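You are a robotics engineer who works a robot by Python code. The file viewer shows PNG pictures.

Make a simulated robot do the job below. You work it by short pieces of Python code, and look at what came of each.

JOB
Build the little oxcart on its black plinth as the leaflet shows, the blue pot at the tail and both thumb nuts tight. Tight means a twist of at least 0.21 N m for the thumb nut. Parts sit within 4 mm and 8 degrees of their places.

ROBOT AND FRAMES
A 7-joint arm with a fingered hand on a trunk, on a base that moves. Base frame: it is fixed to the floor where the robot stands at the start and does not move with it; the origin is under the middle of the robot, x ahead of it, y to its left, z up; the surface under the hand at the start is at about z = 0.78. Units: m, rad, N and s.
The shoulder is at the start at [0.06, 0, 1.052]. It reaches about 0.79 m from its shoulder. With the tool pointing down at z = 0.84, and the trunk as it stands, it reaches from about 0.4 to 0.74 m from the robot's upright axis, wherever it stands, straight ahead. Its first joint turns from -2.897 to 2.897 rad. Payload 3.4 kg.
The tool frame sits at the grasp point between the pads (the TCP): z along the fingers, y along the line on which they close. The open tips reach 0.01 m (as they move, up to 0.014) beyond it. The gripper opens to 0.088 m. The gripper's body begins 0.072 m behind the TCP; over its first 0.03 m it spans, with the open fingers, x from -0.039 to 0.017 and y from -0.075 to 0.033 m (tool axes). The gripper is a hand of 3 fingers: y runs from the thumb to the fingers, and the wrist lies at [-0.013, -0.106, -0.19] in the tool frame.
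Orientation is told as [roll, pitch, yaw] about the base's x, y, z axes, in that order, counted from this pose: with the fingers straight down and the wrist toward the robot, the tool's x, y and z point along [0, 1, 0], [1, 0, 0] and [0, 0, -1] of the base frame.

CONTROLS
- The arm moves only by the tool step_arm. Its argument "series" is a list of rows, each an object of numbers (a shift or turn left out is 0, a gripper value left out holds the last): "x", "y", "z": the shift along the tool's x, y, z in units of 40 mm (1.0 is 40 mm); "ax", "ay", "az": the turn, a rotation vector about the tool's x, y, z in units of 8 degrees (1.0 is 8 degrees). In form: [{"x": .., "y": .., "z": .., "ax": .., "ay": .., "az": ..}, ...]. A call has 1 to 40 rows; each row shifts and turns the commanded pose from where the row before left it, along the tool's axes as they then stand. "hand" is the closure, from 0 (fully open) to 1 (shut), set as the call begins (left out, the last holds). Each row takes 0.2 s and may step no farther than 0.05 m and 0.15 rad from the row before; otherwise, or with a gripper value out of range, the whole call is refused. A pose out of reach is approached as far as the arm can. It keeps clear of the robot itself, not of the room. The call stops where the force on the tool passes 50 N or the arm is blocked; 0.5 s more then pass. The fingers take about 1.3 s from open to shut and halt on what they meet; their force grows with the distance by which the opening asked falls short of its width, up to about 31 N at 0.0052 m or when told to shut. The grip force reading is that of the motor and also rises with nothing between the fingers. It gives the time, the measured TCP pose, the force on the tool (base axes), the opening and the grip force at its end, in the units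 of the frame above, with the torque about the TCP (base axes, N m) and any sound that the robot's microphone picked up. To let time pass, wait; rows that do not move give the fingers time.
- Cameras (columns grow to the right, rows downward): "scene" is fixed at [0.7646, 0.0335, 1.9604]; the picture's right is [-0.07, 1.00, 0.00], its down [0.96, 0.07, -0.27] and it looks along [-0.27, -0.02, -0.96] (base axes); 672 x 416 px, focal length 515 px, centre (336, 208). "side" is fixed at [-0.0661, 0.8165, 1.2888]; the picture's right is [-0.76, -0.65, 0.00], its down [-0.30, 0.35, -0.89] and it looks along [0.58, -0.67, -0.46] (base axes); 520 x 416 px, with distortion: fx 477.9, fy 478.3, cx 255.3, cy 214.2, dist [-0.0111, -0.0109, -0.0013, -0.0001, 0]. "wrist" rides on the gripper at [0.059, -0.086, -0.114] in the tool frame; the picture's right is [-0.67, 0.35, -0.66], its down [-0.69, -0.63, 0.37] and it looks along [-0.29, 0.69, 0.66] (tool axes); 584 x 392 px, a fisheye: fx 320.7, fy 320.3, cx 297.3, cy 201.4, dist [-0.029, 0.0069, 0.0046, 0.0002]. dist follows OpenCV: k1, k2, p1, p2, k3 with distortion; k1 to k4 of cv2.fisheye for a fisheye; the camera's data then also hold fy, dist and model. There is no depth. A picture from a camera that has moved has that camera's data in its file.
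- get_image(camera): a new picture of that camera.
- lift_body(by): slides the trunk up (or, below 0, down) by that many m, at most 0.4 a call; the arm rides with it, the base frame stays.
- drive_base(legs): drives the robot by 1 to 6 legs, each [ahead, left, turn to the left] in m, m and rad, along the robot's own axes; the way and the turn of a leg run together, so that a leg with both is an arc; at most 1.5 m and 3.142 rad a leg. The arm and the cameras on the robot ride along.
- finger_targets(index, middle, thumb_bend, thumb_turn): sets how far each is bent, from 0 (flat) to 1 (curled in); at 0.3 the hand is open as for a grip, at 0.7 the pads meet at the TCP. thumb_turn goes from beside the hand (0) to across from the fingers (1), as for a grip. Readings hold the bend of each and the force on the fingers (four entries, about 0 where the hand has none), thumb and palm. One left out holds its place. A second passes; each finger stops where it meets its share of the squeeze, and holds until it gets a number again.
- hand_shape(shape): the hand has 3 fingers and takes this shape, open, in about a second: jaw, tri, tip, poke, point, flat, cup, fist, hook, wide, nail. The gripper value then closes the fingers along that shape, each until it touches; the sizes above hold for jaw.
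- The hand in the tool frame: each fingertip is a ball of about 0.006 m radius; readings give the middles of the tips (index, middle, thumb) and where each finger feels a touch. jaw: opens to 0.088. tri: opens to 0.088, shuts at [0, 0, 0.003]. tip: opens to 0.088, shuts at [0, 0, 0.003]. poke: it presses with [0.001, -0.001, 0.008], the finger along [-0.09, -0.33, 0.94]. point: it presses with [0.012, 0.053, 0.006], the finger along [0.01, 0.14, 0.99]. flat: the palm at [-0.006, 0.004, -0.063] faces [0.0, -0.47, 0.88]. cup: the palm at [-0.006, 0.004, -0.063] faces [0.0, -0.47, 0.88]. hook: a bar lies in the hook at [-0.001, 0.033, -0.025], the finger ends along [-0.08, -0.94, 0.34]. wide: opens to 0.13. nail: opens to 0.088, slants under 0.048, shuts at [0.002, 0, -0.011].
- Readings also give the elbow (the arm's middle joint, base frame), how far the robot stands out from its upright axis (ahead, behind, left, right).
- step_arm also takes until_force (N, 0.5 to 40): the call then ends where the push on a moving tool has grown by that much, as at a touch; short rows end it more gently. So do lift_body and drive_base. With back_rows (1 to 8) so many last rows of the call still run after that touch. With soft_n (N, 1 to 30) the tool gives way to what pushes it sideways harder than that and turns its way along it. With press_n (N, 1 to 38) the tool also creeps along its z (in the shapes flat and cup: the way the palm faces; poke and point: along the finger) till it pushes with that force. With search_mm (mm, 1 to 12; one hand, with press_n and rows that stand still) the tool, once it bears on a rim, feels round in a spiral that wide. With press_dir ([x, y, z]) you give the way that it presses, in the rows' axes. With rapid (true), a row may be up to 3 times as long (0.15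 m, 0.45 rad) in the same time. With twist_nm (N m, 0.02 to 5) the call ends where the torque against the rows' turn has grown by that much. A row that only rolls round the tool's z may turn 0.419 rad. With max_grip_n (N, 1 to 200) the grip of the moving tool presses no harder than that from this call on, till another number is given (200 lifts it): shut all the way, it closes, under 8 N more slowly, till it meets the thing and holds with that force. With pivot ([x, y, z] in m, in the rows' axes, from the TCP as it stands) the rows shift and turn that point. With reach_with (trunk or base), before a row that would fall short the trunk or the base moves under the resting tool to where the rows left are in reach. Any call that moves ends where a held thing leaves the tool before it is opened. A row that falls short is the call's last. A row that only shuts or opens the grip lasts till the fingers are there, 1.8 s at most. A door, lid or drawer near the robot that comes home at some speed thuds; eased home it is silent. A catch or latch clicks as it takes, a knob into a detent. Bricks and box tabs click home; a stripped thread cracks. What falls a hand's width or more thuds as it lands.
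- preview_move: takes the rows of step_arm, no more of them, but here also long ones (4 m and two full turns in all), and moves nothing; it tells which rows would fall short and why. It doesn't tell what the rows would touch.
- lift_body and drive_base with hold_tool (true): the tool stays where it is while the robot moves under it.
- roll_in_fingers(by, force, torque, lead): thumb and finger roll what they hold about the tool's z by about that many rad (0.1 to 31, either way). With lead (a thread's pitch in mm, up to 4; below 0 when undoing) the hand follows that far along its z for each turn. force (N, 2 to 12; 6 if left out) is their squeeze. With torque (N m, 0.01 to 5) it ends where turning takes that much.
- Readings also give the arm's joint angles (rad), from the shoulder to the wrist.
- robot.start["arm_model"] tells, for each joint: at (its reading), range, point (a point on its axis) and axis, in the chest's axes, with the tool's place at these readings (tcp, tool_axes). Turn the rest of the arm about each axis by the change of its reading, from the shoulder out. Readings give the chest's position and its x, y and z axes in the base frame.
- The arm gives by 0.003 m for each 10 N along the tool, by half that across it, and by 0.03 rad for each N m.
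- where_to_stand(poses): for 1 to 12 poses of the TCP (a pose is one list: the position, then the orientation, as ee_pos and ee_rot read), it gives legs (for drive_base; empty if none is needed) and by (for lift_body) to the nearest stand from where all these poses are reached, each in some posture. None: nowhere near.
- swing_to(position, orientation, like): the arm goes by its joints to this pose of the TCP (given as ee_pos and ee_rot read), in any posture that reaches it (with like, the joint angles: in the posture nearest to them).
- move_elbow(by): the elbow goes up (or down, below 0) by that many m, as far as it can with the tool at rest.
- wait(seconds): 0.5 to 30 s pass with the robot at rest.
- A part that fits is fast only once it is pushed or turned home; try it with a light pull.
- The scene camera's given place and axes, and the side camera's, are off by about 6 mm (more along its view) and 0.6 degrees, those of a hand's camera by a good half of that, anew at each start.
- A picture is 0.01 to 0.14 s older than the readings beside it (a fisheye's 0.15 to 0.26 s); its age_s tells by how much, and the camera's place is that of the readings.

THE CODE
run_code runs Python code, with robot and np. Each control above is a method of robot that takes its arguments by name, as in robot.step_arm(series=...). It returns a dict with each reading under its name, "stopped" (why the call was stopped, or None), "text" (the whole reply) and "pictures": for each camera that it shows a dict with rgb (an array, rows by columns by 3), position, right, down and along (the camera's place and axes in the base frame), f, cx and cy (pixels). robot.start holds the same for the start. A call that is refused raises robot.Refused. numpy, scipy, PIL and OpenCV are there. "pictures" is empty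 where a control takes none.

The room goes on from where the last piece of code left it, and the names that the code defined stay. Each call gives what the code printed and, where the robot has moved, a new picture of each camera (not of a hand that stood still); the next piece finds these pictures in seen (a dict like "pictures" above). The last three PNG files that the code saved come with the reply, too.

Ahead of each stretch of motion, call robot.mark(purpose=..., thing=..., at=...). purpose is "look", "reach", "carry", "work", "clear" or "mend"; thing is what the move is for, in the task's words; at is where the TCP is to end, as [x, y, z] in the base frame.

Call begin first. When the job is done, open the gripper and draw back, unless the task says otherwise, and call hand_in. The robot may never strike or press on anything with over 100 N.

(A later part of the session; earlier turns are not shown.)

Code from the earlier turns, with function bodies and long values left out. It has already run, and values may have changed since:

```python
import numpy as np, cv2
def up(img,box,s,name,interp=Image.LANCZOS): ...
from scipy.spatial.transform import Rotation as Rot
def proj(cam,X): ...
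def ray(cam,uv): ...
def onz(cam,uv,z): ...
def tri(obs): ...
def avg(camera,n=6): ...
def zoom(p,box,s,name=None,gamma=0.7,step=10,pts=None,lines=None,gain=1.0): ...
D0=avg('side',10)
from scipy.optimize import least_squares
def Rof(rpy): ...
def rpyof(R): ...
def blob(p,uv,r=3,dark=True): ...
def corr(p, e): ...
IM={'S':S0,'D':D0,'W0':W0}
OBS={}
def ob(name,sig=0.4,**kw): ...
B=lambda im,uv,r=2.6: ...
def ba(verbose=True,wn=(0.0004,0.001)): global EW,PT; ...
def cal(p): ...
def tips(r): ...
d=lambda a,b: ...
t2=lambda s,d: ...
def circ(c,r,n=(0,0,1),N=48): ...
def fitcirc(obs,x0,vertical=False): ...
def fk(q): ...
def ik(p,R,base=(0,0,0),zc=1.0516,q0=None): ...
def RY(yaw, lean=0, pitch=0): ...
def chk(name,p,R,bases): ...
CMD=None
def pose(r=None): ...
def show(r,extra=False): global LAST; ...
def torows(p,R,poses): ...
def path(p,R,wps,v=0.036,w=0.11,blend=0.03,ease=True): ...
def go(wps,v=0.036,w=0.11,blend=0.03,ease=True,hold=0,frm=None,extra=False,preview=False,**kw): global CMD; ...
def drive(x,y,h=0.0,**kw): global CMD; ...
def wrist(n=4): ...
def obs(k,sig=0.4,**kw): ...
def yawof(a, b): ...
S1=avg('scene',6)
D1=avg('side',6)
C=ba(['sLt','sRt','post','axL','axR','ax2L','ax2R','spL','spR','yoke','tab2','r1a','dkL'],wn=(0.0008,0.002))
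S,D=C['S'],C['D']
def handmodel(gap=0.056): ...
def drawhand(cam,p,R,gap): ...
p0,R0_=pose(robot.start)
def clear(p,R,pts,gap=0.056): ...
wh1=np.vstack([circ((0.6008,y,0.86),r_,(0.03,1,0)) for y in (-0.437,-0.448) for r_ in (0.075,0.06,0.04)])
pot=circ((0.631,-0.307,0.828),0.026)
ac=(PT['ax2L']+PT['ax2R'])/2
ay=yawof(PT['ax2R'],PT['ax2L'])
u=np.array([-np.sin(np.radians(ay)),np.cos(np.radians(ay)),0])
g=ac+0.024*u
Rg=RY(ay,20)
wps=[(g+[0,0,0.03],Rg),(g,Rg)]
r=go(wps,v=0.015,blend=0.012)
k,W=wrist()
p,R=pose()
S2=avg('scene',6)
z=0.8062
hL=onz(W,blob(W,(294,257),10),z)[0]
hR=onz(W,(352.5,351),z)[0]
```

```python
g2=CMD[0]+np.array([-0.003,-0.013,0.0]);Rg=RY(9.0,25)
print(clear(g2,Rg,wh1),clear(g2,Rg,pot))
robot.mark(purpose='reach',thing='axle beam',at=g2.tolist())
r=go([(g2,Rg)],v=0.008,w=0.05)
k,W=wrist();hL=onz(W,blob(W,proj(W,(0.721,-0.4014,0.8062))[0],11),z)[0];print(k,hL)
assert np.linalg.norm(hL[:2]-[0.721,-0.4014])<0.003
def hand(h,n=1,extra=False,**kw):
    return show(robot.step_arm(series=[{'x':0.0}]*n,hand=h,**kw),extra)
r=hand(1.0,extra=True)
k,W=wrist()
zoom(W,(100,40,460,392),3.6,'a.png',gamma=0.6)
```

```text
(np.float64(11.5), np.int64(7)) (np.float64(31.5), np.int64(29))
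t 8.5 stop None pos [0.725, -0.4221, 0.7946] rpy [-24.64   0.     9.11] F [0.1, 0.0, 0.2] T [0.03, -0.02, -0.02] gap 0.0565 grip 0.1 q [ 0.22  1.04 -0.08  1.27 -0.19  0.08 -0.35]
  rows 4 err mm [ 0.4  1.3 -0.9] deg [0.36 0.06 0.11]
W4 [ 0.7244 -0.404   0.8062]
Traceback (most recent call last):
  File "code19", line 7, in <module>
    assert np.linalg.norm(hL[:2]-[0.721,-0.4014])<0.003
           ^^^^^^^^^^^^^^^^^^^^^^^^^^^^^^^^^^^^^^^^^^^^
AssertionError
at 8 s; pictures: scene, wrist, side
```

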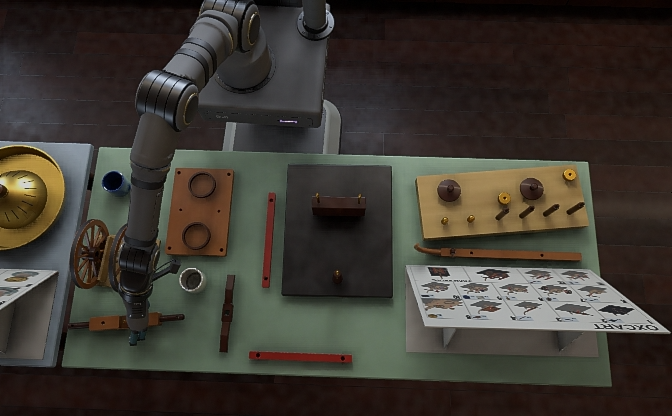

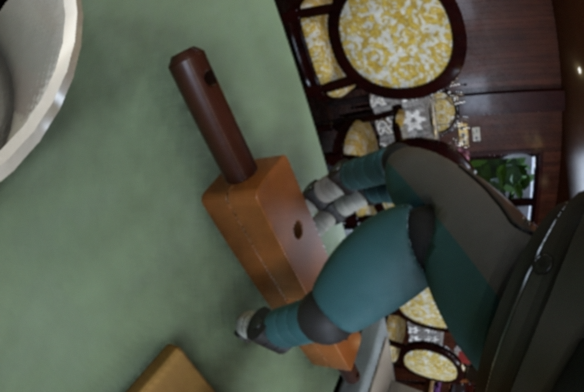

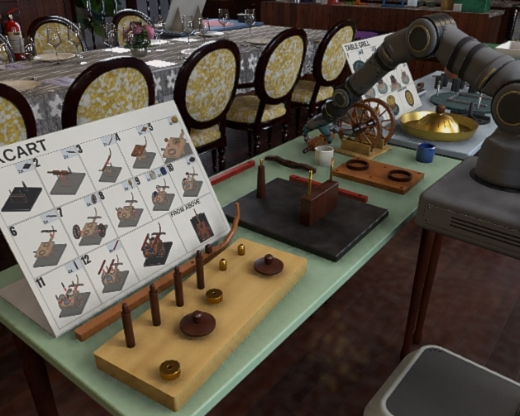

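```python
S3=avg('scene',4)
a,b=blob(S2,(103,323),2.6),blob(S3,(103,323),2.6);print(a,b)
p,R=pose();print(R.T@(IM[k]['position']-p),IM[k]['position'],IM['W3']['position'])
def hand(h,n=1,extra=False,**kw):
    return show(robot.step_arm(series=[{'x':0.0}]*n,hand=h,**kw),extra)
if np.hypot(a[0]-b[0],a[1]-b[1])<0.5:
    r=hand(1.0,extra=True)
    k,W=wrist();p,R=pose();print(R.T@(IM[k]['position']-p),IM[k]['position'])
    zoom(W,(100,30,460,392),3.6,'a.png',gamma=0.6)
```

```text
(np.float64(102.57), np.float64(322.31)) (np.float64(102.54), np.float64(322.32))
[ 0.0599 -0.0854 -0.1115] [ 0.6247 -0.336   0.871 ] [ 0.6293 -0.3294  0.8801]
t 10.5 stop None pos [0.725, -0.4221, 0.7944] rpy [-24.75   0.     9.11] F [-0.3, 0.6, 0.2] T [0.01, 0.01, -0.01] gap 0.0206 grip 31.1 q [ 0.22  1.04 -0.08  1.27 -0.19  0.08 -0.35]
time_s: 10.5
ee_pos: [0.725, -0.4221, 0.7944]
ee_rot: [-0.432, 0.0, 0.159]
contact_force: [-0.3, 0.6, 0.2]
mean force: [0.0, -0.08, 0.0]
torque: [0.01, 0.01, -0.01]
finger_gap: 0.0206
grip_force: 31.1
shape: jaw
bend: [0.61, 0.61, 0.58, 1.0]
finger forces: [18.0, 9.6, 0.0, 0.0, 27.6, 0.1]
fingertips: [[0.0041, 0.0161, 0.0029], [-0.0104, 0.0156, 0.003], [0.0008, -0.0179, 0.0015]]
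touch: [[0.004, 0.0134, 0.0033], [-0.008, 0.0122, 0.003], [-0.0003, -0.0154, 0.002]]
joint angles: [0.218, 1.04, -0.075, 1.267, -0.192, 0.08, -0.351]
elbow: [0.3661, -0.2943, 1.1553]
joints allow a turn about the tool's z of: [1.571, -0.873]
trunk travel left (down, up): [-0.525, 0.065]
robot x, y, heading: [0.0708, -0.2434, -0.0]
stands out: [0.701, 0.269, 0.277, 0.277]
chest position: [0.0719, -0.2412, 1.0514]
chest axes: [[1.0, -0.0001, -0.0002], [0.0001, 1.0, -0.0003], [0.0002, 0.0003, 1.0]]
[ 0.0597 -0.0853 -0.1115] [ 0.6248 -0.336   0.8707]
at 11 s; pictures: scene, wrist, side, a.png
```

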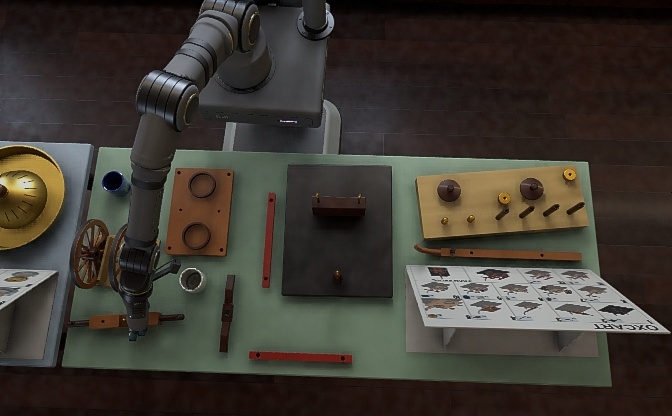

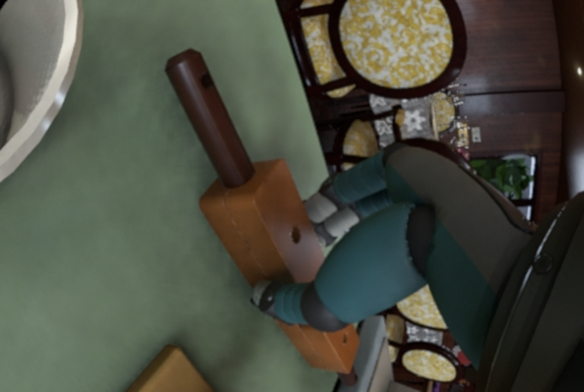

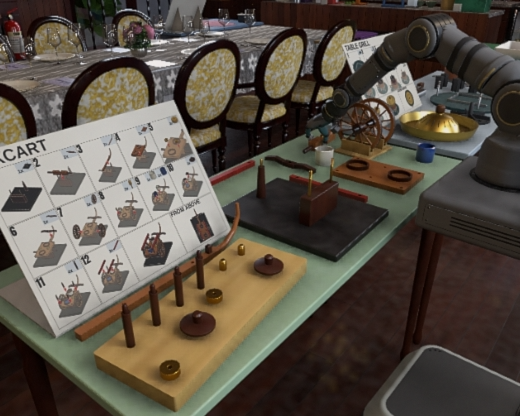

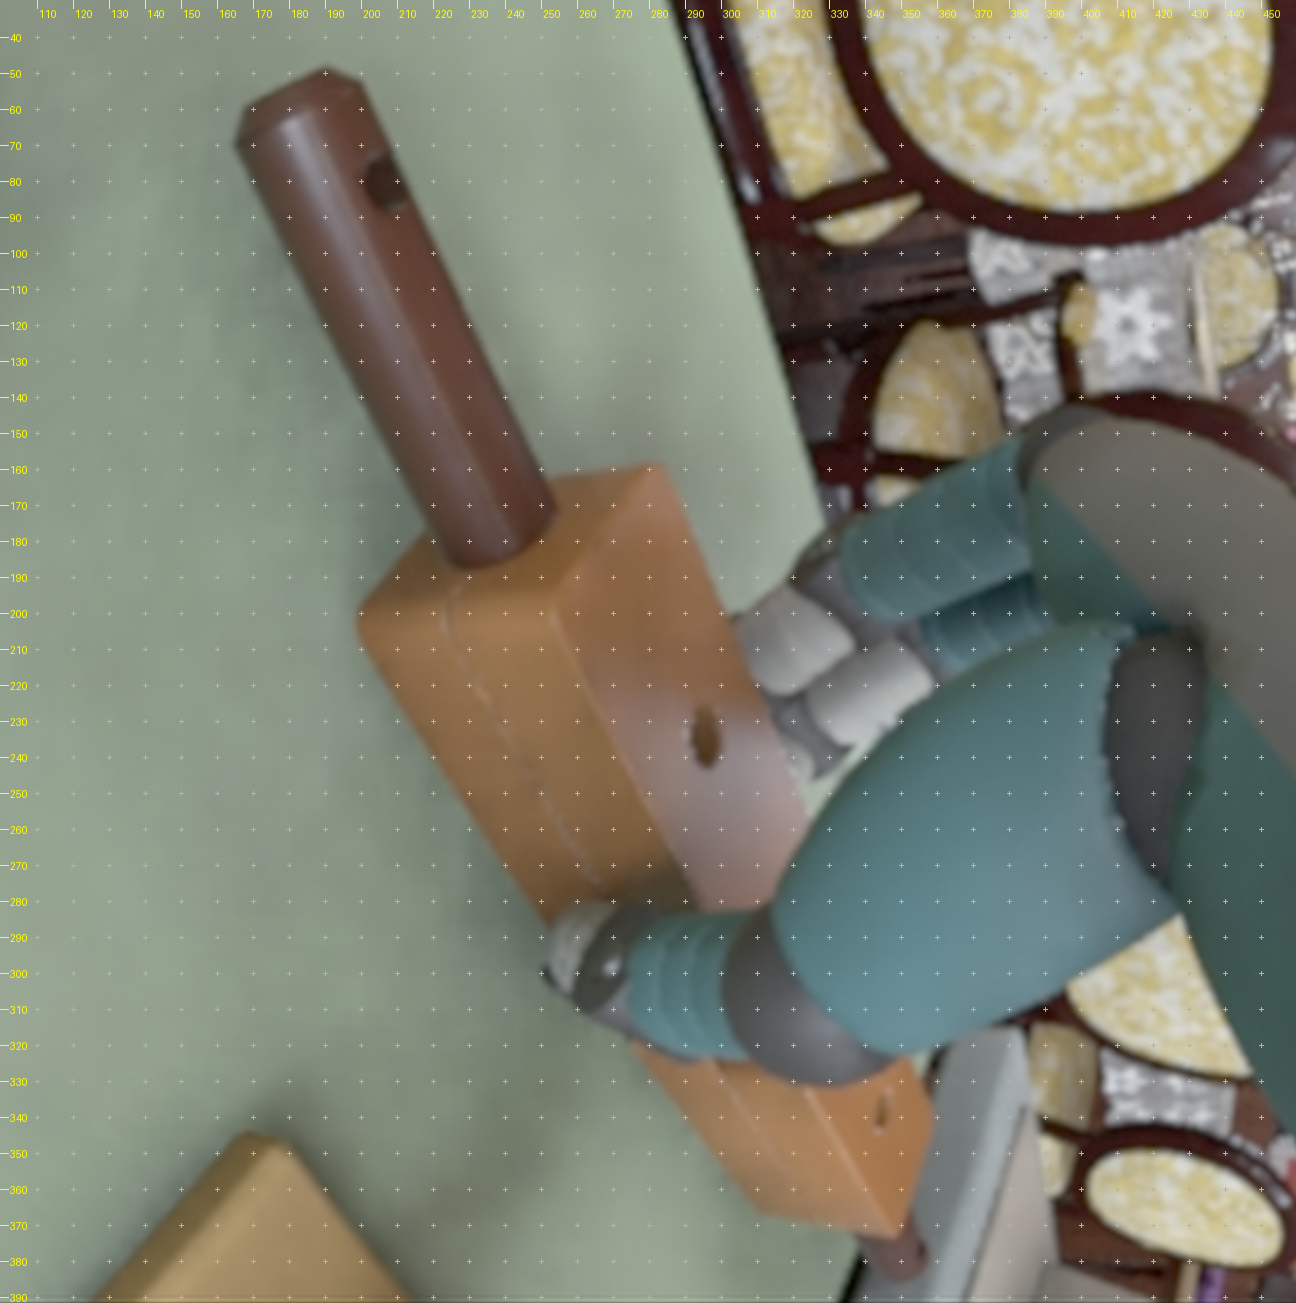

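```python
sc=(PT['sLt']+PT['sRt'])/2;CY=3.1
ux=np.array([np.cos(np.radians(CY)),np.sin(np.radians(CY)),0]);uy=np.array([-ux[1],ux[0],0])
hov=sc+0.0225*uy+0.001*ux;hov[2]=0.947
p0=CMD[0];Rh=RY(CY,25)
wps=[(p0+[0,0.004,0.07],Rg),((0.69,-0.27,0.965),RY(7,25)),(hov+[0.01,-0.03,0.018],Rh),(hov,Rh)]
ps=go(wps,v=0.035,preview=True)
print([clear(a,b,wh1)[0] for a,b in ps[:10]])
robot.mark(purpose='carry',thing='axle beam',at=[float(hov[0]),float(hov[1]),0.877])
r=go(wps,v=0.035)
k,W=wrist();Sx=cal(avg('scene',4));Dx=cal(avg('side',4))
zoom(W,(60,30,460,392),3.6,'a.png',gamma=0.6,pts=proj(W,[PT[n] for n in ('sLt','sLb','sRt','sRb','post','pl3','pl4','r2a','r2b')]))
zoom(Sx,(265,165,415,230),10,'b.png',gamma=0.6)
zoom(Dx,(265,115,375,235),11,'c.png',gamma=0.6)
```

```text
20 every row is in reach
fingertips at the last pose, as now bent (base frame): [[0.456, 0.03, 0.943], [0.457, 0.017, 0.949], [0.422, 0.026, 0.945]]
[np.float64(14.4), np.float64(10.9), np.float64(19.2), np.float64(44.0), np.float64(72.3), np.float64(101.4), np.float64(131.1), np.float64(160.9), np.float64(186.5), np.float64(211.3)]
t 15.5 stop None pos [0.4406, 0.0278, 0.9484] rpy [-24.87  -0.11   3.32] F [0.5, -1.5, -1.0] T [0.0, 0.03, -0.02] gap 0.0177 grip 31.5 q [-1.62  0.41 -0.68  1.89 -0.64  0.92  1.18]
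  rows 20 err mm [0.4 0.5 1.4] deg [ 0.14 -0.11  0.22]
at 16 s; pictures: scene, wrist, side, a.png, b.png, c.png
```

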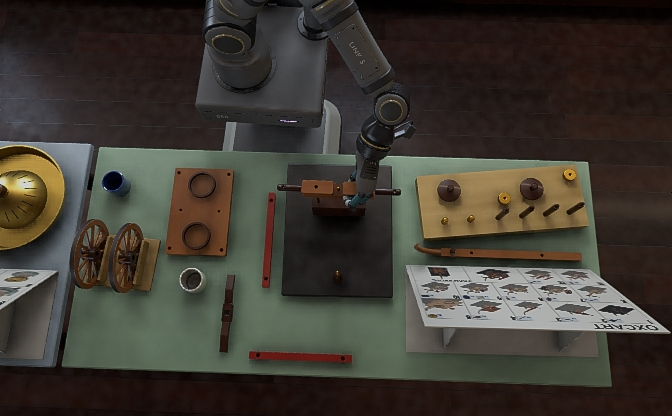

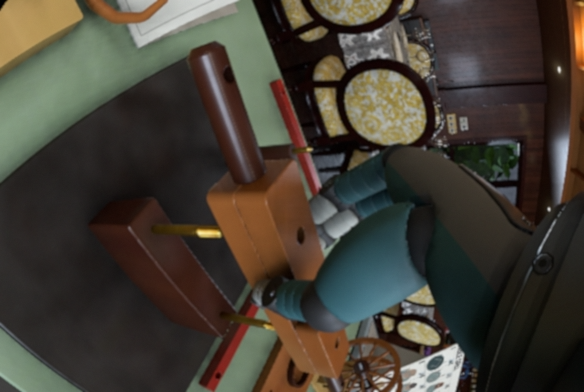

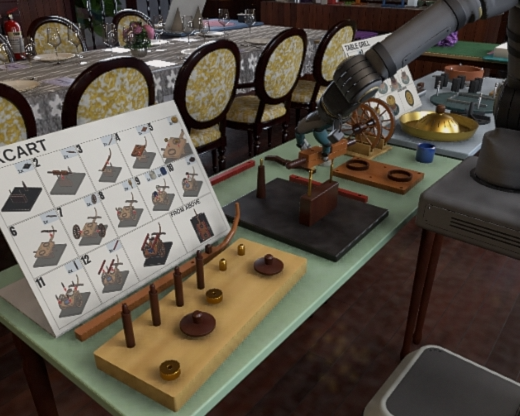

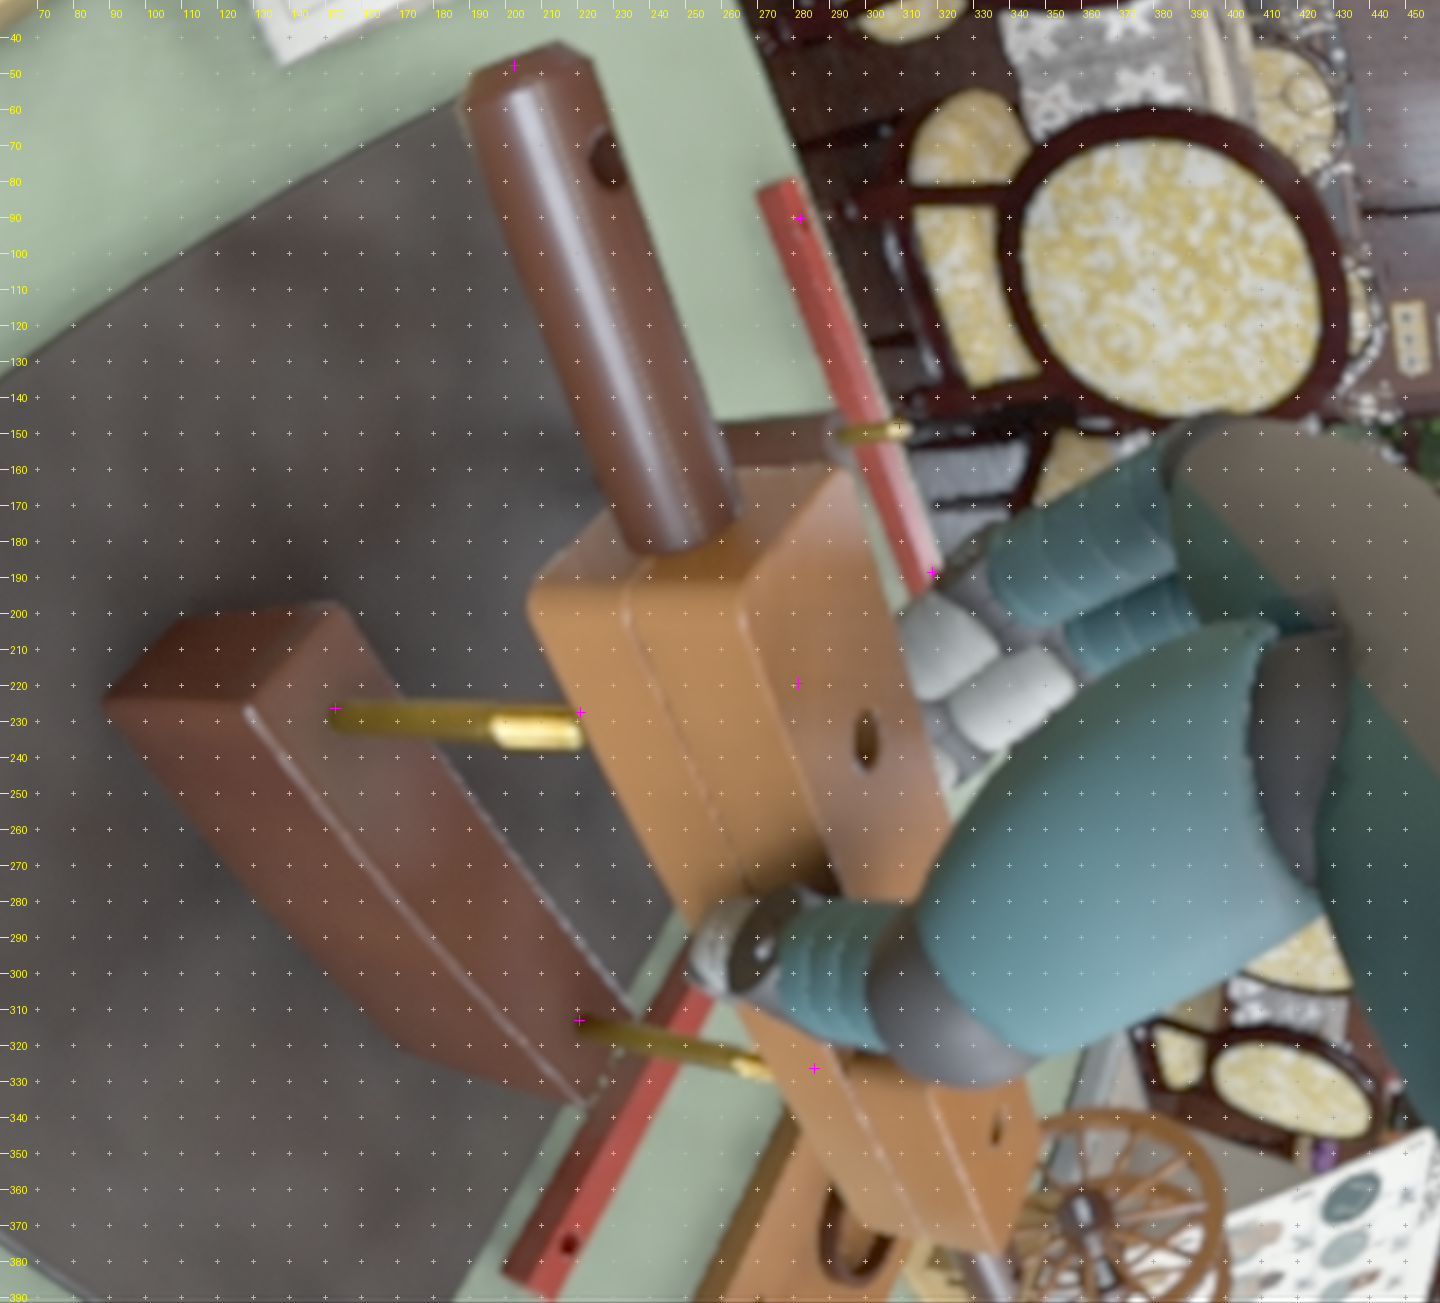

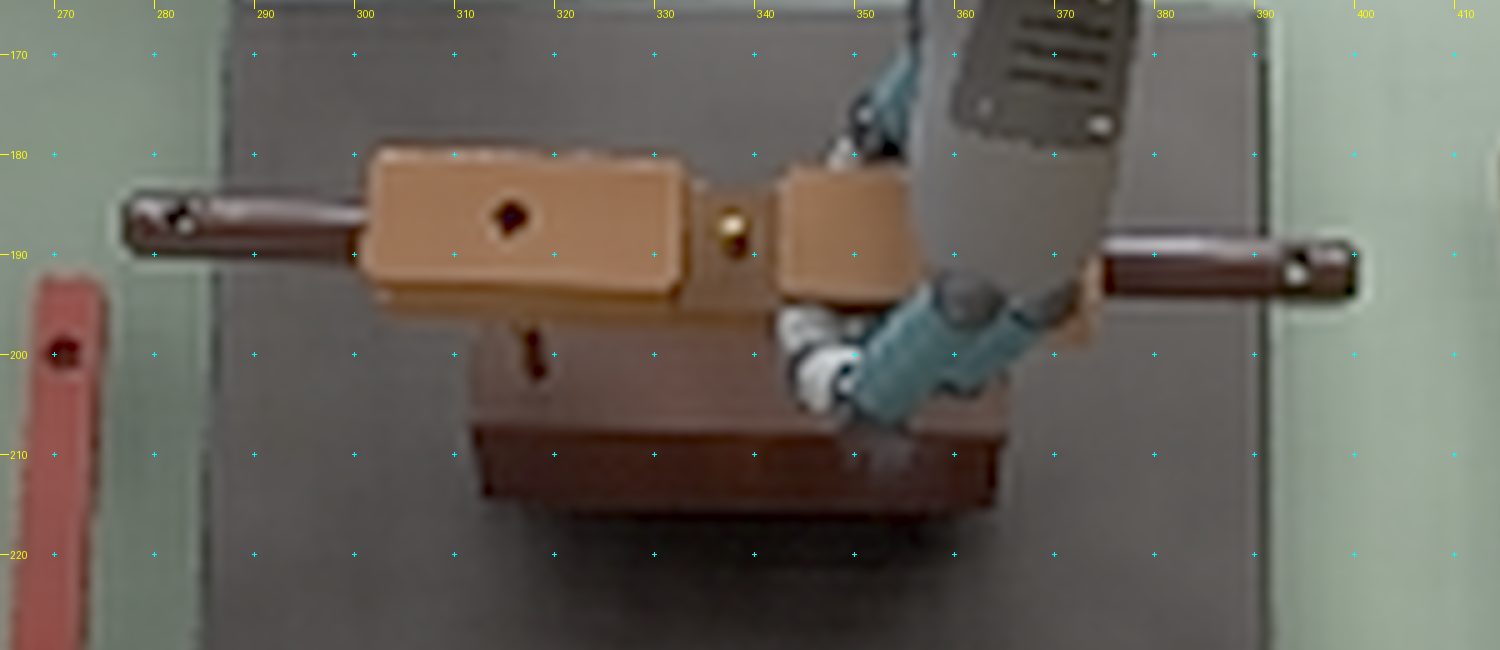

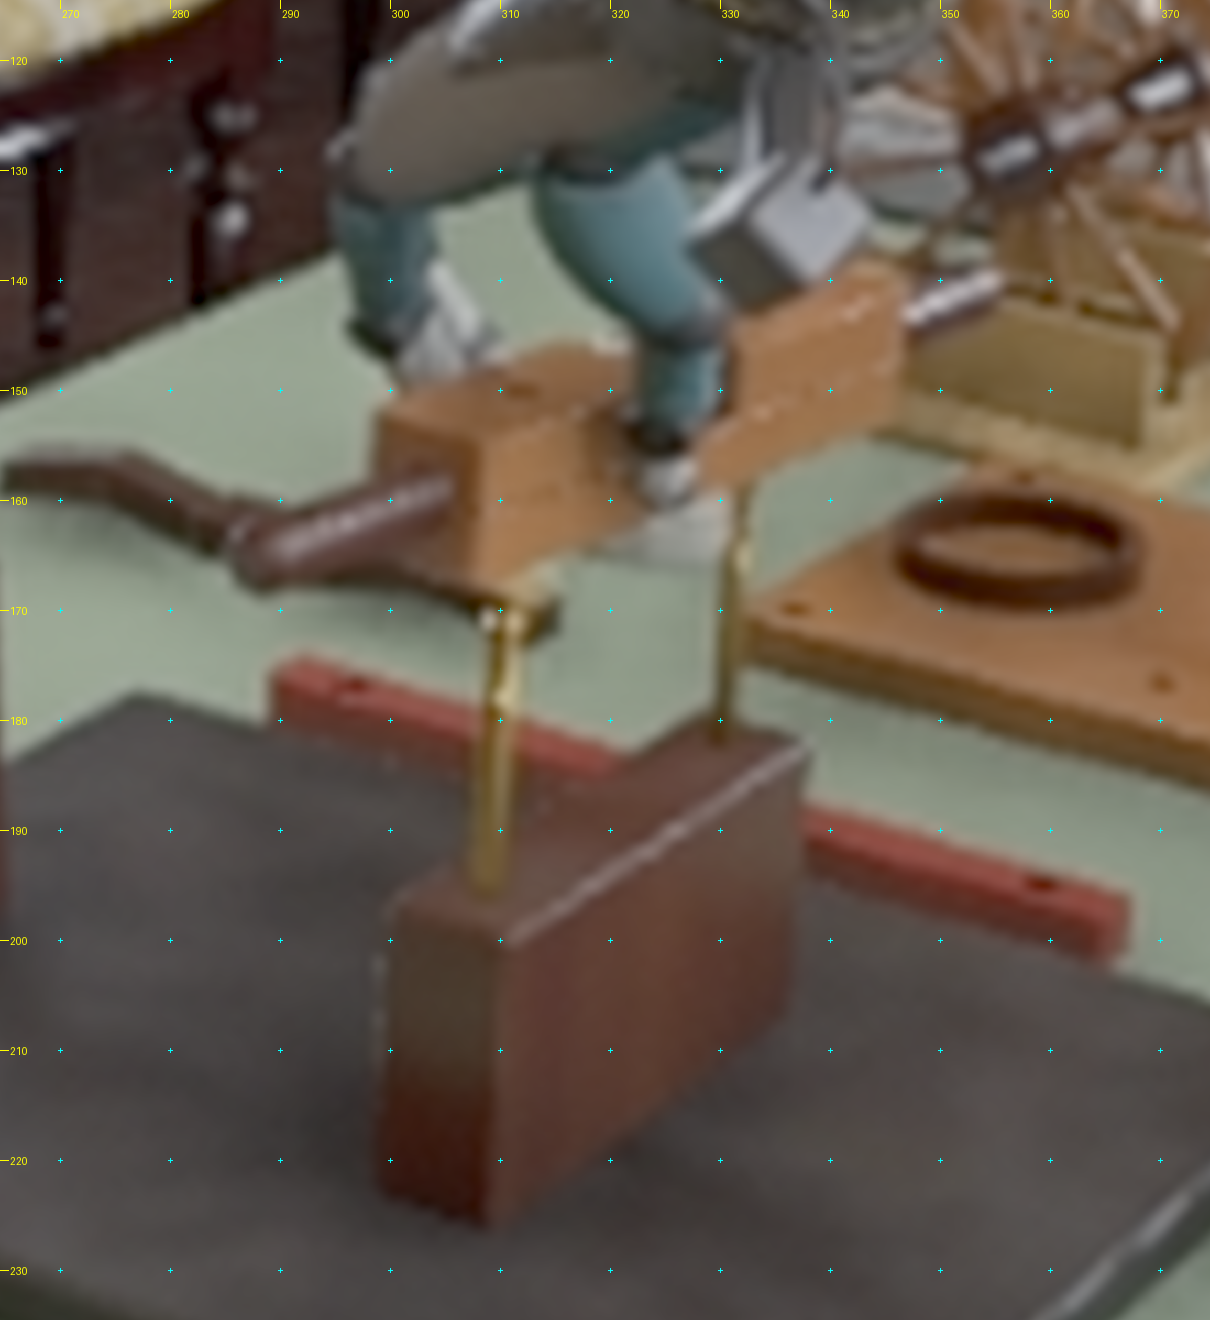

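```python
from scipy.ndimage import map_coordinates, gaussian_filter1d
def img32(p): return p['f32'] if 'f32' in p else p['rgb'].astype(float)
def sil(cam,A,B,r,side,n=8):
    # silhouette points of a (tapered) cylinder; side: +-1, or a world vector toward the wanted side
    A=np.array(A,float);B=np.array(B,float);t=np.linspace(0,1,n)[:,None];X=A+t*(B-A);u=(B-A)/np.linalg.norm(B-A)
    rr=(r[0]+t*(r[1]-r[0])) if np.ndim(r) else r+0*t
    v=X-cam['position'];v-=np.outer(v@u,u);dist=np.linalg.norm(v,axis=1,keepdims=True);v/=dist;m=np.cross(v,u)
    s=side if np.ndim(side)==0 else np.sign(m[0]@np.array(side));k=rr/dist
    X=X+rr*(s*m*np.sqrt(1-k*k)-v*k)
    tg=(X[-1]-X[0]) if n>1 else u
    return ('e',X,np.tile(tg/np.linalg.norm(tg),(n,1)))
def arc(c,ex,ey,r,a0,a1,n=12):
    t=np.radians(np.linspace(a0,a1,n));ex=np.array(ex,float);ey=np.array(ey,float)
    return ('e',np.array(c)+r*(np.outer(np.cos(t),ex)+np.outer(np.sin(t),ey)),-np.outer(np.sin(t),ex)+np.outer(np.cos(t),ey))
def pt(X,uv,sig=0.4): return ('p',np.array(X,float),np.array(uv,float),sig)
def findedge(img,U,N,rng,minG=2.0):
    s=np.arange(-rng-1,rng+1.01,0.25);Tn=np.c_[-N[:,1],N[:,0]];acc=0
    for o in (-1,0,1):
        Q=U[:,None,:]+s[None,:,None]*N[:,None,:]+o*Tn[:,None,:]
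        acc=acc+np.stack([map_coordinates(img[...,c],[Q[...,1],Q[...,0]],order=3,mode='nearest',prefilter=False) for c in range(3)],-1)/3
    G=np.linalg.norm(np.gradient(acc,0.25,axis=1),axis=2);out=np.zeros(len(U));ok=np.zeros(len(U),bool)
    for i,g in enumerate(G):
        pk=[j for j in range(3,len(g)-3) if g[j]>=g[j-1] and g[j]>g[j+1] and g[j]>minG]
        if not pk: continue
        j=max(pk,key=lambda j:g[j]*np.exp(-0.5*(s[j]/(0.9*rng))**2))
        out[i]=s[j]+0.25*0.5*(g[j-1]-g[j+1])/(g[j-1]-2*g[j]+g[j+1]-1e-9);ok[i]=True
    h,w=img.shape[:2];ok&=(U[:,0]>2)&(U[:,0]<w-3)&(U[:,1]>2)&(U[:,1]<h-3)
    return U+out[:,None]*N,ok
def mfit(par,build,rngs=(0,4,2.5,1.5),esig=0.6,quiet=False):
    names=list(par);v0=np.concatenate([np.atleast_1d(np.array(par[n][0],float)) for n in names])
    sg=np.concatenate([np.broadcast_to(np.array(par[n][1],float),np.shape(np.atleast_1d(par[n][0]))) for n in names])
    sl={};i=0
    for n in names: m=np.size(par[n][0]);sl[n]=(slice(i,i+m) if np.ndim(par[n][0]) else i);i+=m
    un=lambda x:{n:(v0+x*sg)[sl[n]] for n in names}
    x=np.zeros(len(v0))
    for rng in rngs:
        tg=[]
        for key,cam,prims in build(un(x)):
            for pr in prims:
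                if pr[0]=='e' and rng:
                    U=proj(cam,pr[1]);Tt=proj(cam,pr[1]+1e-4*pr[2])-U;Tt/=np.linalg.norm(Tt,axis=1,keepdims=True);N=np.c_[Tt[:,1],-Tt[:,0]]
                    e,ok=findedge(img32(cam),U,N,rng if cam.get('model')=='fisheye' else min(rng,2.0));tg.append((e,N,ok))
                else: tg.append(None)
        def f(x):
            r=[];i=0
            for key,cam,prims in build(un(x)):
                U=proj(cam,np.vstack([np.atleast_2d(pr[1]) for pr in prims]));j=0
                for pr in prims:
                    m=len(np.atleast_2d(pr[1]))
                    if pr[0]=='p': r.append((U[j]-pr[2])/pr[3])
                    elif tg[i] is not None: e,N,ok=tg[i];r.append((((U[j:j+m]-e)*N).sum(1))[ok]/esig)
                    i+=1;j+=m
            r=np.concatenate(r) if r else np.zeros(0)
            r=np.sign(r)*np.sqrt(2*1.5**2*(np.sqrt(1+(r/1.5)**2)-1))
            return np.r_[r,x]
        s=least_squares(f,x,method='lm' if len(x)<60 else 'trf',max_nfev=40*len(x));x=s.x
    Pf=un(x);sd=np.sqrt(np.diag(np.linalg.inv(s.jac.T@s.jac)))*sg
    viz={};i=0
    for key,cam,prims in build(Pf):
        L=[];Q=[];rs=[]
        for pr in prims:
            U=proj(cam,pr[1])
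            if pr[0]=='p': Q.append(pr[2]);L.append([U[0]+[-1,0],U[0]+[1,0]]);L.append([U[0]+[0,-1],U[0]+[0,1]]);rs.append(np.round(U[0]-pr[2],1).tolist())
            else:
                L.append(U)
                if tg[i] is not None:
                    e,N,ok=tg[i];Q+=list(e[ok]);rs.append(round(float(np.median(((U-e)*N).sum(1)[ok])),2) if ok.any() else None)
            i+=1
        viz[key]=(cam,L,Q)
        if not quiet: print(key,rs)
    if not quiet:
        for n in names: print(' ',n,np.round(Pf[n],4),'+-',np.round(sd[sl[n]],4))
    return Pf,viz
def vz(viz,key,box,s,name,**kw):
    cam,L,Q=viz[key];zoom(cam,box,s,name,lines=L,pts=Q,**{'gamma':0.6,**kw})
def frame(v): # x,y,z, roll,pitch,yaw in degrees
    R=Rot.from_euler('xyz',v[3:6],degrees=True).as_matrix();o=np.array(v[:3]);return (lambda *a:o+R@np.array(a,float)),R
WSIG=[.0012]*3+[.002]*3
def boxedge(cam,F,R,x,z,y0,y1,rho,n=8): # edge along y of a rounded box; x,z: outer corner; signs give the outside
    sx,sz=x[1],z[1]
    return sil(cam,F(x[0]-sx*rho,y0,z[0]-sz*rho),F(x[0]-sx*rho,y1,z[0]-sz*rho),rho,R@np.array([sx,0,sz]),n)
W6=W;hLw=blob(W6,(300.3,235),11)
def build(P):
    w=corr(W6,P['w']);A,Ra=frame(P['ax']);Pl,Rp=frame(np.r_[P['pl'][:3],0,0,P['pl'][3]])
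    hw,h,L,rho,rs,zs=P['hw'],P['h'],P['L'],P['rho'],P['rs'],P['zs'];bw=P['bw']
    pw=[pt(A(0,.045,h),hLw,0.5),pt(A(0,-.045,h),(336.3,343.2),0.7),pt(A(0,P['ys'],zs+rs*0.93),(229.5,74),1.5),
        sil(w,A(0,.082,zs),A(0,.12,zs),rs,1),sil(w,A(0,.082,zs),A(0,.12,zs),rs,-1),
        boxedge(w,A,Ra,(-hw,-1),(0,-1),.07,.035,rho),boxedge(w,A,Ra,(-hw,-1),(0,-1),-.005,-.065,rho),boxedge(w,A,Ra,(hw,1),(h,1),.07,.035,rho),
        sil(w,A(hw-rho,L-rho,.018),A(hw-rho,L-rho,.023),rho,Ra@[1,1,0],3),sil(w,A(-hw+.003,L-rho,rho),A(-.002,L-rho,rho),rho,Ra@[0,1,-1],3),
        sil(w,A(-hw+rho,-L+rho,.004),A(-hw+rho,-L+rho,.02),rho,Ra@[-1,-1,0],4),sil(w,A(-.008,-L+rho,h-rho),A(.008,-L+rho,h-rho),rho,Ra@[0,-1,1],4)]
    for y in (.045,-.045):
        for s in (1,-1): pw+=[sil(w,Pl(0,y,.016),Pl(0,y,.034),P['r1'],s,4),sil(w,Pl(0,y,.042),Pl(0,y,.05),P['r2'],s,3)]
    pw+=[boxedge(w,Pl,Rp,(bw,1),(0,1),.02,-.04,.0015),pt(PT['r1a'],blob(W6,(217.7,375.5),4.5),1.0),pt(Pl(.16,0,P['zp']),(312.5,149),1.0),pt(Pl(0,.045,0),(154,228.5),1.0),pt(Pl(0,-.045,0),(222,314),1.0)]
    s=corr(Sx,np.r_[P['s'],0,0,0,0]);dd=corr(Dx,np.r_[P['d'],0,0,0,0])
    ps=[pt(A(0,-.045,h),blob(Sx,(315.6,186.3),2.8),0.25),pt(A(0,0,P['zc']),(337.9,187.2),0.6),pt(Pl(0,-.045,0),(318.3,201.6),0.5),pt(Pl(.16,0,P['zp']),(337,271),0.5)]
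    for sd_ in (1,-1): ps+=[sil(s,A(0,.085,zs),A(0,.108,zs),rs,sd_,5),sil(s,A(0,-.085,zs),A(0,-.108,zs),rs,sd_,5)]
    ps+=[boxedge(s,Pl,Rp,(bw,1),(0,1),.04,-.05,.0,6)]
    pd=[pt(A(0,.045,h),(311.8,150),0.4),pt(Pl(0,.045,.058),(310.4,169.5),0.6),pt(Pl(0,.045,0),(309.2,195.5),0.6),pt(Pl(0,-.045,0),(330.5,181.7),0.6),pt(Pl(.16,0,P['zp']),(261,158),0.6),
        boxedge(dd,A,Ra,(-hw,-1),(0,-1),.07,.03,rho,5),boxedge(dd,A,Ra,(-hw,-1),(0,-1),-.01,-.065,rho,5)]
    return [('W',w,pw),('S',s,ps),('D',dd,pd)]
par=dict(w=(np.zeros(6),WSIG),s=(np.zeros(2),0.0005),d=(np.zeros(2),0.0005),ax=([0.44,0.005,0.933,3,-2,3.0],[.01,.01,.01,10,10,10]),pl=([sc[0],sc[1],0.8617,3.1],[.0007,.0007,.001,0.2]),
  hw=(.013,.0005),h=(.026,.001),L=(.075,.001),rho=(.0015,.0005),rs=(.006,.0005),zs=(.013,.001),ys=(.116,.002),bw=(.013,.001),r1=(.0025,.0005),r2=(.003,.0005),zp=(.0335,.001),zc=(.024,.003))
Pf,viz=mfit(par,build)
vz(viz,'W',(80,30,380,392),4,'a.png');vz(viz,'S',(265,165,415,230),10,'b.png')
```

```text
W [[0.2, -0.0], [0.4, 0.2], [-0.9, 0.1], 0.01, -0.02, -0.03, 0.17, -0.04, 0.38, -0.15, 0.1, 0.28, -0.52, 0.93, -0.64, 0.5, -0.21, 0.05, -0.23, 1.29, -0.08, [-0.3, 0.0], [-0.4, -0.7], [0.3, 0.3], [0.4, 1.2]]
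S [[-0.1, 0.1], [-0.3, 0.5], [-0.1, -0.3], [-0.0, 0.3], 0.17, -0.03, -0.04, -0.27, 0.21]
D [[0.3, 0.0], [0.0, 0.1], [-0.2, -0.2], [-0.3, -0.1], [0.0, -0.4], -0.08, -0.34]
  w [-0.0009 -0.0016  0.0004 -0.0004 -0.0016 -0.0023] +- [0.0006 0.0005 0.0007 0.0016 0.0018 0.0017]
  s [-0.0002  0.    ] +- [0.0004 0.0004]
  d [0.0002 0.0001] +- [0.0004 0.0004]
  ax [ 0.4391  0.0048  0.9305  3.9095 -1.6983  0.4075] +- [0.0005 0.0005 0.0005 0.1538 0.7117 0.1295]
  pl [0.4402 0.005  0.8625 3.1465] +- [0.0004 0.0004 0.0006 0.1254]
  hw 0.0135 +- 0.0002
  h 0.0286 +- 0.0003
  L 0.0745 +- 0.0003
  rho 0.0007 +- 0.0004
  rs 0.0061 +- 0.0001
  zs 0.0156 +- 0.0003
  ys 0.115 +- 0.0007
  bw 0.0138 +- 0.0003
  r1 0.0028 +- 0.0001
  r2 0.0029 +- 0.0001
  zp 0.0335 +- 0.0007
  zc 0.0257 +- 0.0024
at 16 s; pictures: a.png, b.png
```

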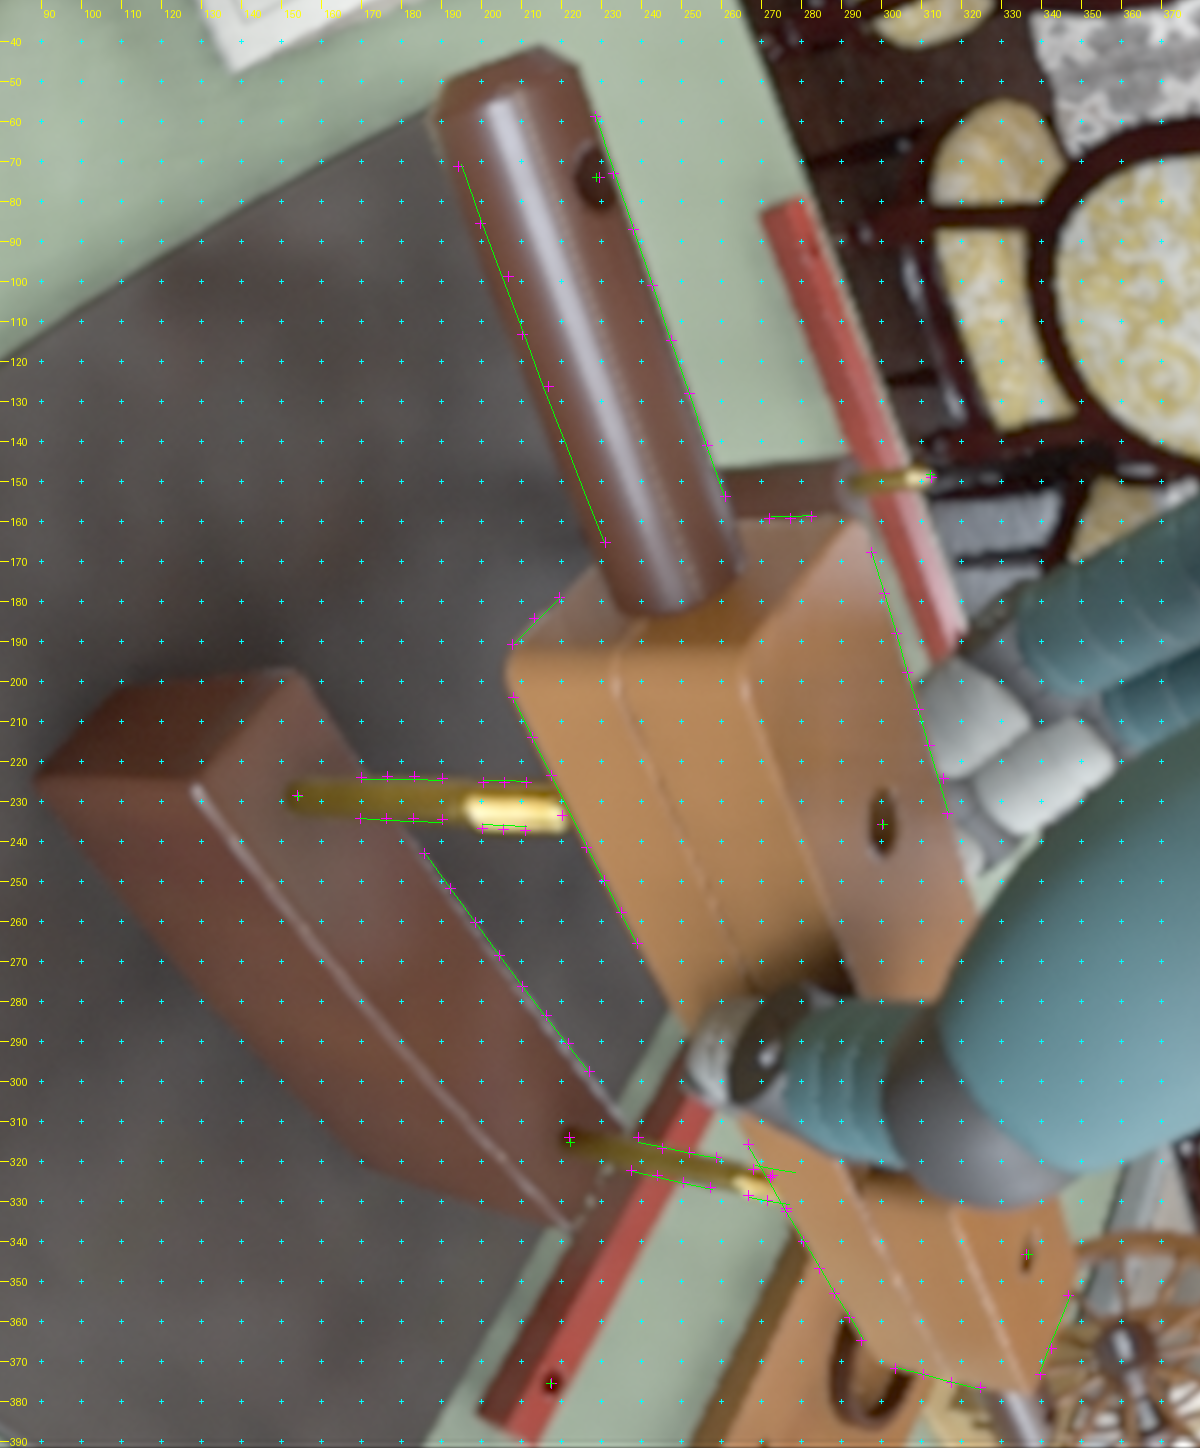

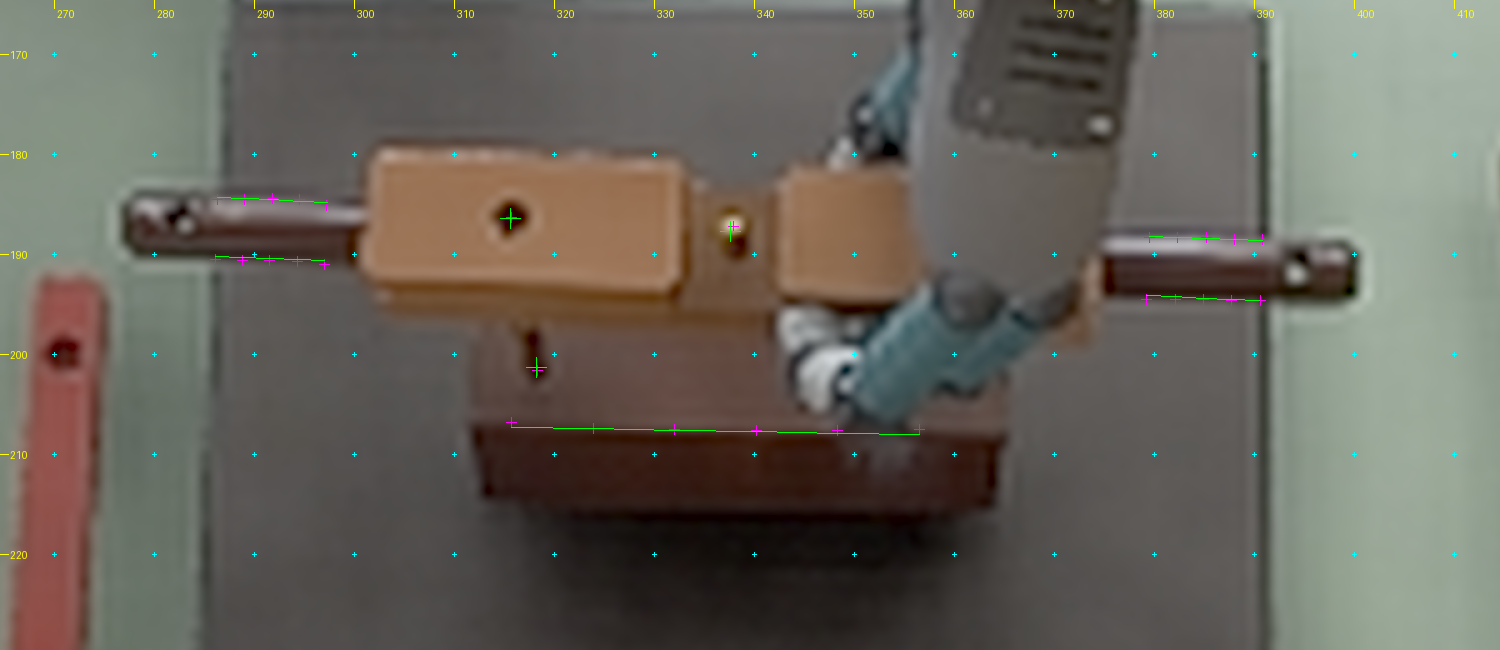

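```python
def build2(P):
    out=build(P)
    A,Ra=frame(np.r_[P['a3'][:3],0,0,P['a3'][3]]);hw,h,L,rho,rs,zs=P['hw'],P['h'],P['L'],P['rho'],P['rs'],P['zs']
    w=cal(IM['W3'])
    pw=[pt(A(0,.045,h),blob(w,(294,257),10),0.5),pt(A(0,-.045,h),(352.5,351),0.7),pt(A(0,P['ys'],zs+rs*0.93),(196.8,119.5),1.5),
        sil(w,A(0,.082,zs),A(0,.12,zs),rs,1),sil(w,A(0,.082,zs),A(0,.12,zs),rs,-1),
        boxedge(w,A,Ra,(-hw,-1),(0,-1),.07,.035,rho),boxedge(w,A,Ra,(-hw,-1),(0,-1),-.02,-.065,rho),boxedge(w,A,Ra,(hw,1),(h,1),.07,.035,rho),
        sil(w,A(hw-rho,L-rho,.018),A(hw-rho,L-rho,.023),rho,Ra@[1,1,0],3),sil(w,A(-hw+.003,L-rho,rho),A(-.002,L-rho,rho),rho,Ra@[0,1,-1],3),
        sil(w,A(-hw+rho,-L+rho,.004),A(-hw+rho,-L+rho,.02),rho,Ra@[-1,-1,0],4),sil(w,A(-.008,-L+rho,h-rho),A(.008,-L+rho,h-rho),rho,Ra@[0,-1,1],4)]
    out.append(('W3',w,pw))
    A,Ra=frame(np.r_[P['a2'][:3],0,0,P['a2'][3]]);w=cal(IM['W2'])
    pw=[pt(A(0,.045,h),OBS['ax2L']['W2'][0],0.5),pt(A(0,-.045,h),OBS['ax2R']['W2'][0],0.5),pt(A(0,P['ys'],zs+rs*0.93),(136,207),1.0),
        sil(w,A(0,.082,zs),A(0,.12,zs),rs,1),sil(w,A(0,.082,zs),A(0,.12,zs),rs,-1),
        boxedge(w,A,Ra,(-hw,-1),(0,-1),.07,-.03,rho),boxedge(w,A,Ra,(hw,1),(h,1),.07,.03,rho),boxedge(w,A,Ra,(hw,1),(h,1),-.04,-.07,rho,4),
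        sil(w,A(hw-rho,L-rho,.018),A(hw-rho,L-rho,.023),rho,Ra@[1,1,0],3),sil(w,A(-hw+.003,L-rho,rho),A(-.005,L-rho,rho),rho,Ra@[0,1,-1],3),sil(w,A(0,-L+rho,h-rho),A(.008,-L+rho,h-rho),rho,Ra@[0,-1,1],4)]
    out.append(('W2',w,pw));return out
par.update(ax=([0.4391,0.0048,0.9305,3.9,-1,0.4],[.01,.01,.01,10,10,10]),w=([-0.0009,-0.0016,0.0004,0,-.001,-.002],WSIG),h=(.028,.001),hw=(.0138,.0005),rs=(.0068,.0005),zs=(.0143,.001),
   a3=([0.7283,-0.4455,0.778,9],[.003,.003,.003,1]),a2=([0.7314,-0.4341,0.778,9],[.003,.003,.003,1]))
Pf,viz=mfit(par,build2,rngs=(0,2.5,2,1.5))
vz(viz,'W',(80,30,380,392),3,'a.png');vz(viz,'W3',(140,80,400,392),3.5,'b.png');vz(viz,'W2',(90,170,360,392),4,'c.png')
```

```text
W [[0.4, -0.2], [0.4, 0.2], [-1.5, -0.1], 0.12, -0.09, -0.16, -0.11, 0.14, 0.12, -0.08, 0.21, 0.29, -0.51, 0.89, -0.61, 0.5, -0.23, 0.03, -0.17, 1.31, -0.05, [-0.3, -0.1], [-0.2, -0.6], [0.4, 0.2], [0.3, 1.1]]
S [[0.0, 0.0], [-0.2, 0.5], [-0.1, -0.4], [-0.1, 0.3], -0.27, -0.3, 0.18, 0.1, 0.13]
D [[0.2, 0.0], [0.0, 0.2], [-0.2, -0.1], [-0.3, -0.1], [0.0, -0.3], -0.21, -0.45]
W3 [[0.7, -0.3], [0.6, -0.6], [-0.1, 0.9], 0.03, -0.09, -0.13, -0.0, -0.38, 0.59, -0.45, -0.19, -0.06]
W2 [[1.0, -0.4], [0.8, -0.1], [-0.1, -0.2], -0.23, 0.14, 0.01, -0.48, 0.05, 0.68, -0.49, 0.18]
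  w [-0.001  -0.0018  0.0003 -0.0006 -0.0023 -0.0039] +- [0.0006 0.0005 0.0006 0.0016 0.0018 0.0017]
  s [-0.0001  0.0002] +- [0.0004 0.0004]
  d [0.0001 0.0002] +- [0.0004 0.0004]
  ax [ 0.439   0.005   0.9302  3.896  -1.4433  0.3896] +- [0.0004 0.0005 0.0005 0.136  0.6536 0.1244]
  pl [0.4402 0.005  0.8622 3.1471] +- [0.0004 0.0004 0.0006 0.1237]
  hw 0.0135 +- 0.0001
  h 0.0289 +- 0.0003
  L 0.0744 +- 0.0002
  rho 0.0006 +- 0.0004
  rs 0.0068 +- 0.0
  zs 0.0148 +- 0.0002
  ys 0.1151 +- 0.0004
  bw 0.0138 +- 0.0003
  r1 0.0029 +- 0.0001
  r2 0.0029 +- 0.0001
  zp 0.0334 +- 0.0007
  zc 0.0257 +- 0.0024
  a3 [ 0.7299 -0.4472  0.7762  9.017 ] +- [0.0004 0.0004 0.0004 0.079 ]
  a2 [ 0.7313 -0.4332  0.7783  9.1031] +- [0.0003 0.0004 0.0006 0.0786]
at 16 s; pictures: a.png, b.png, c.png
```

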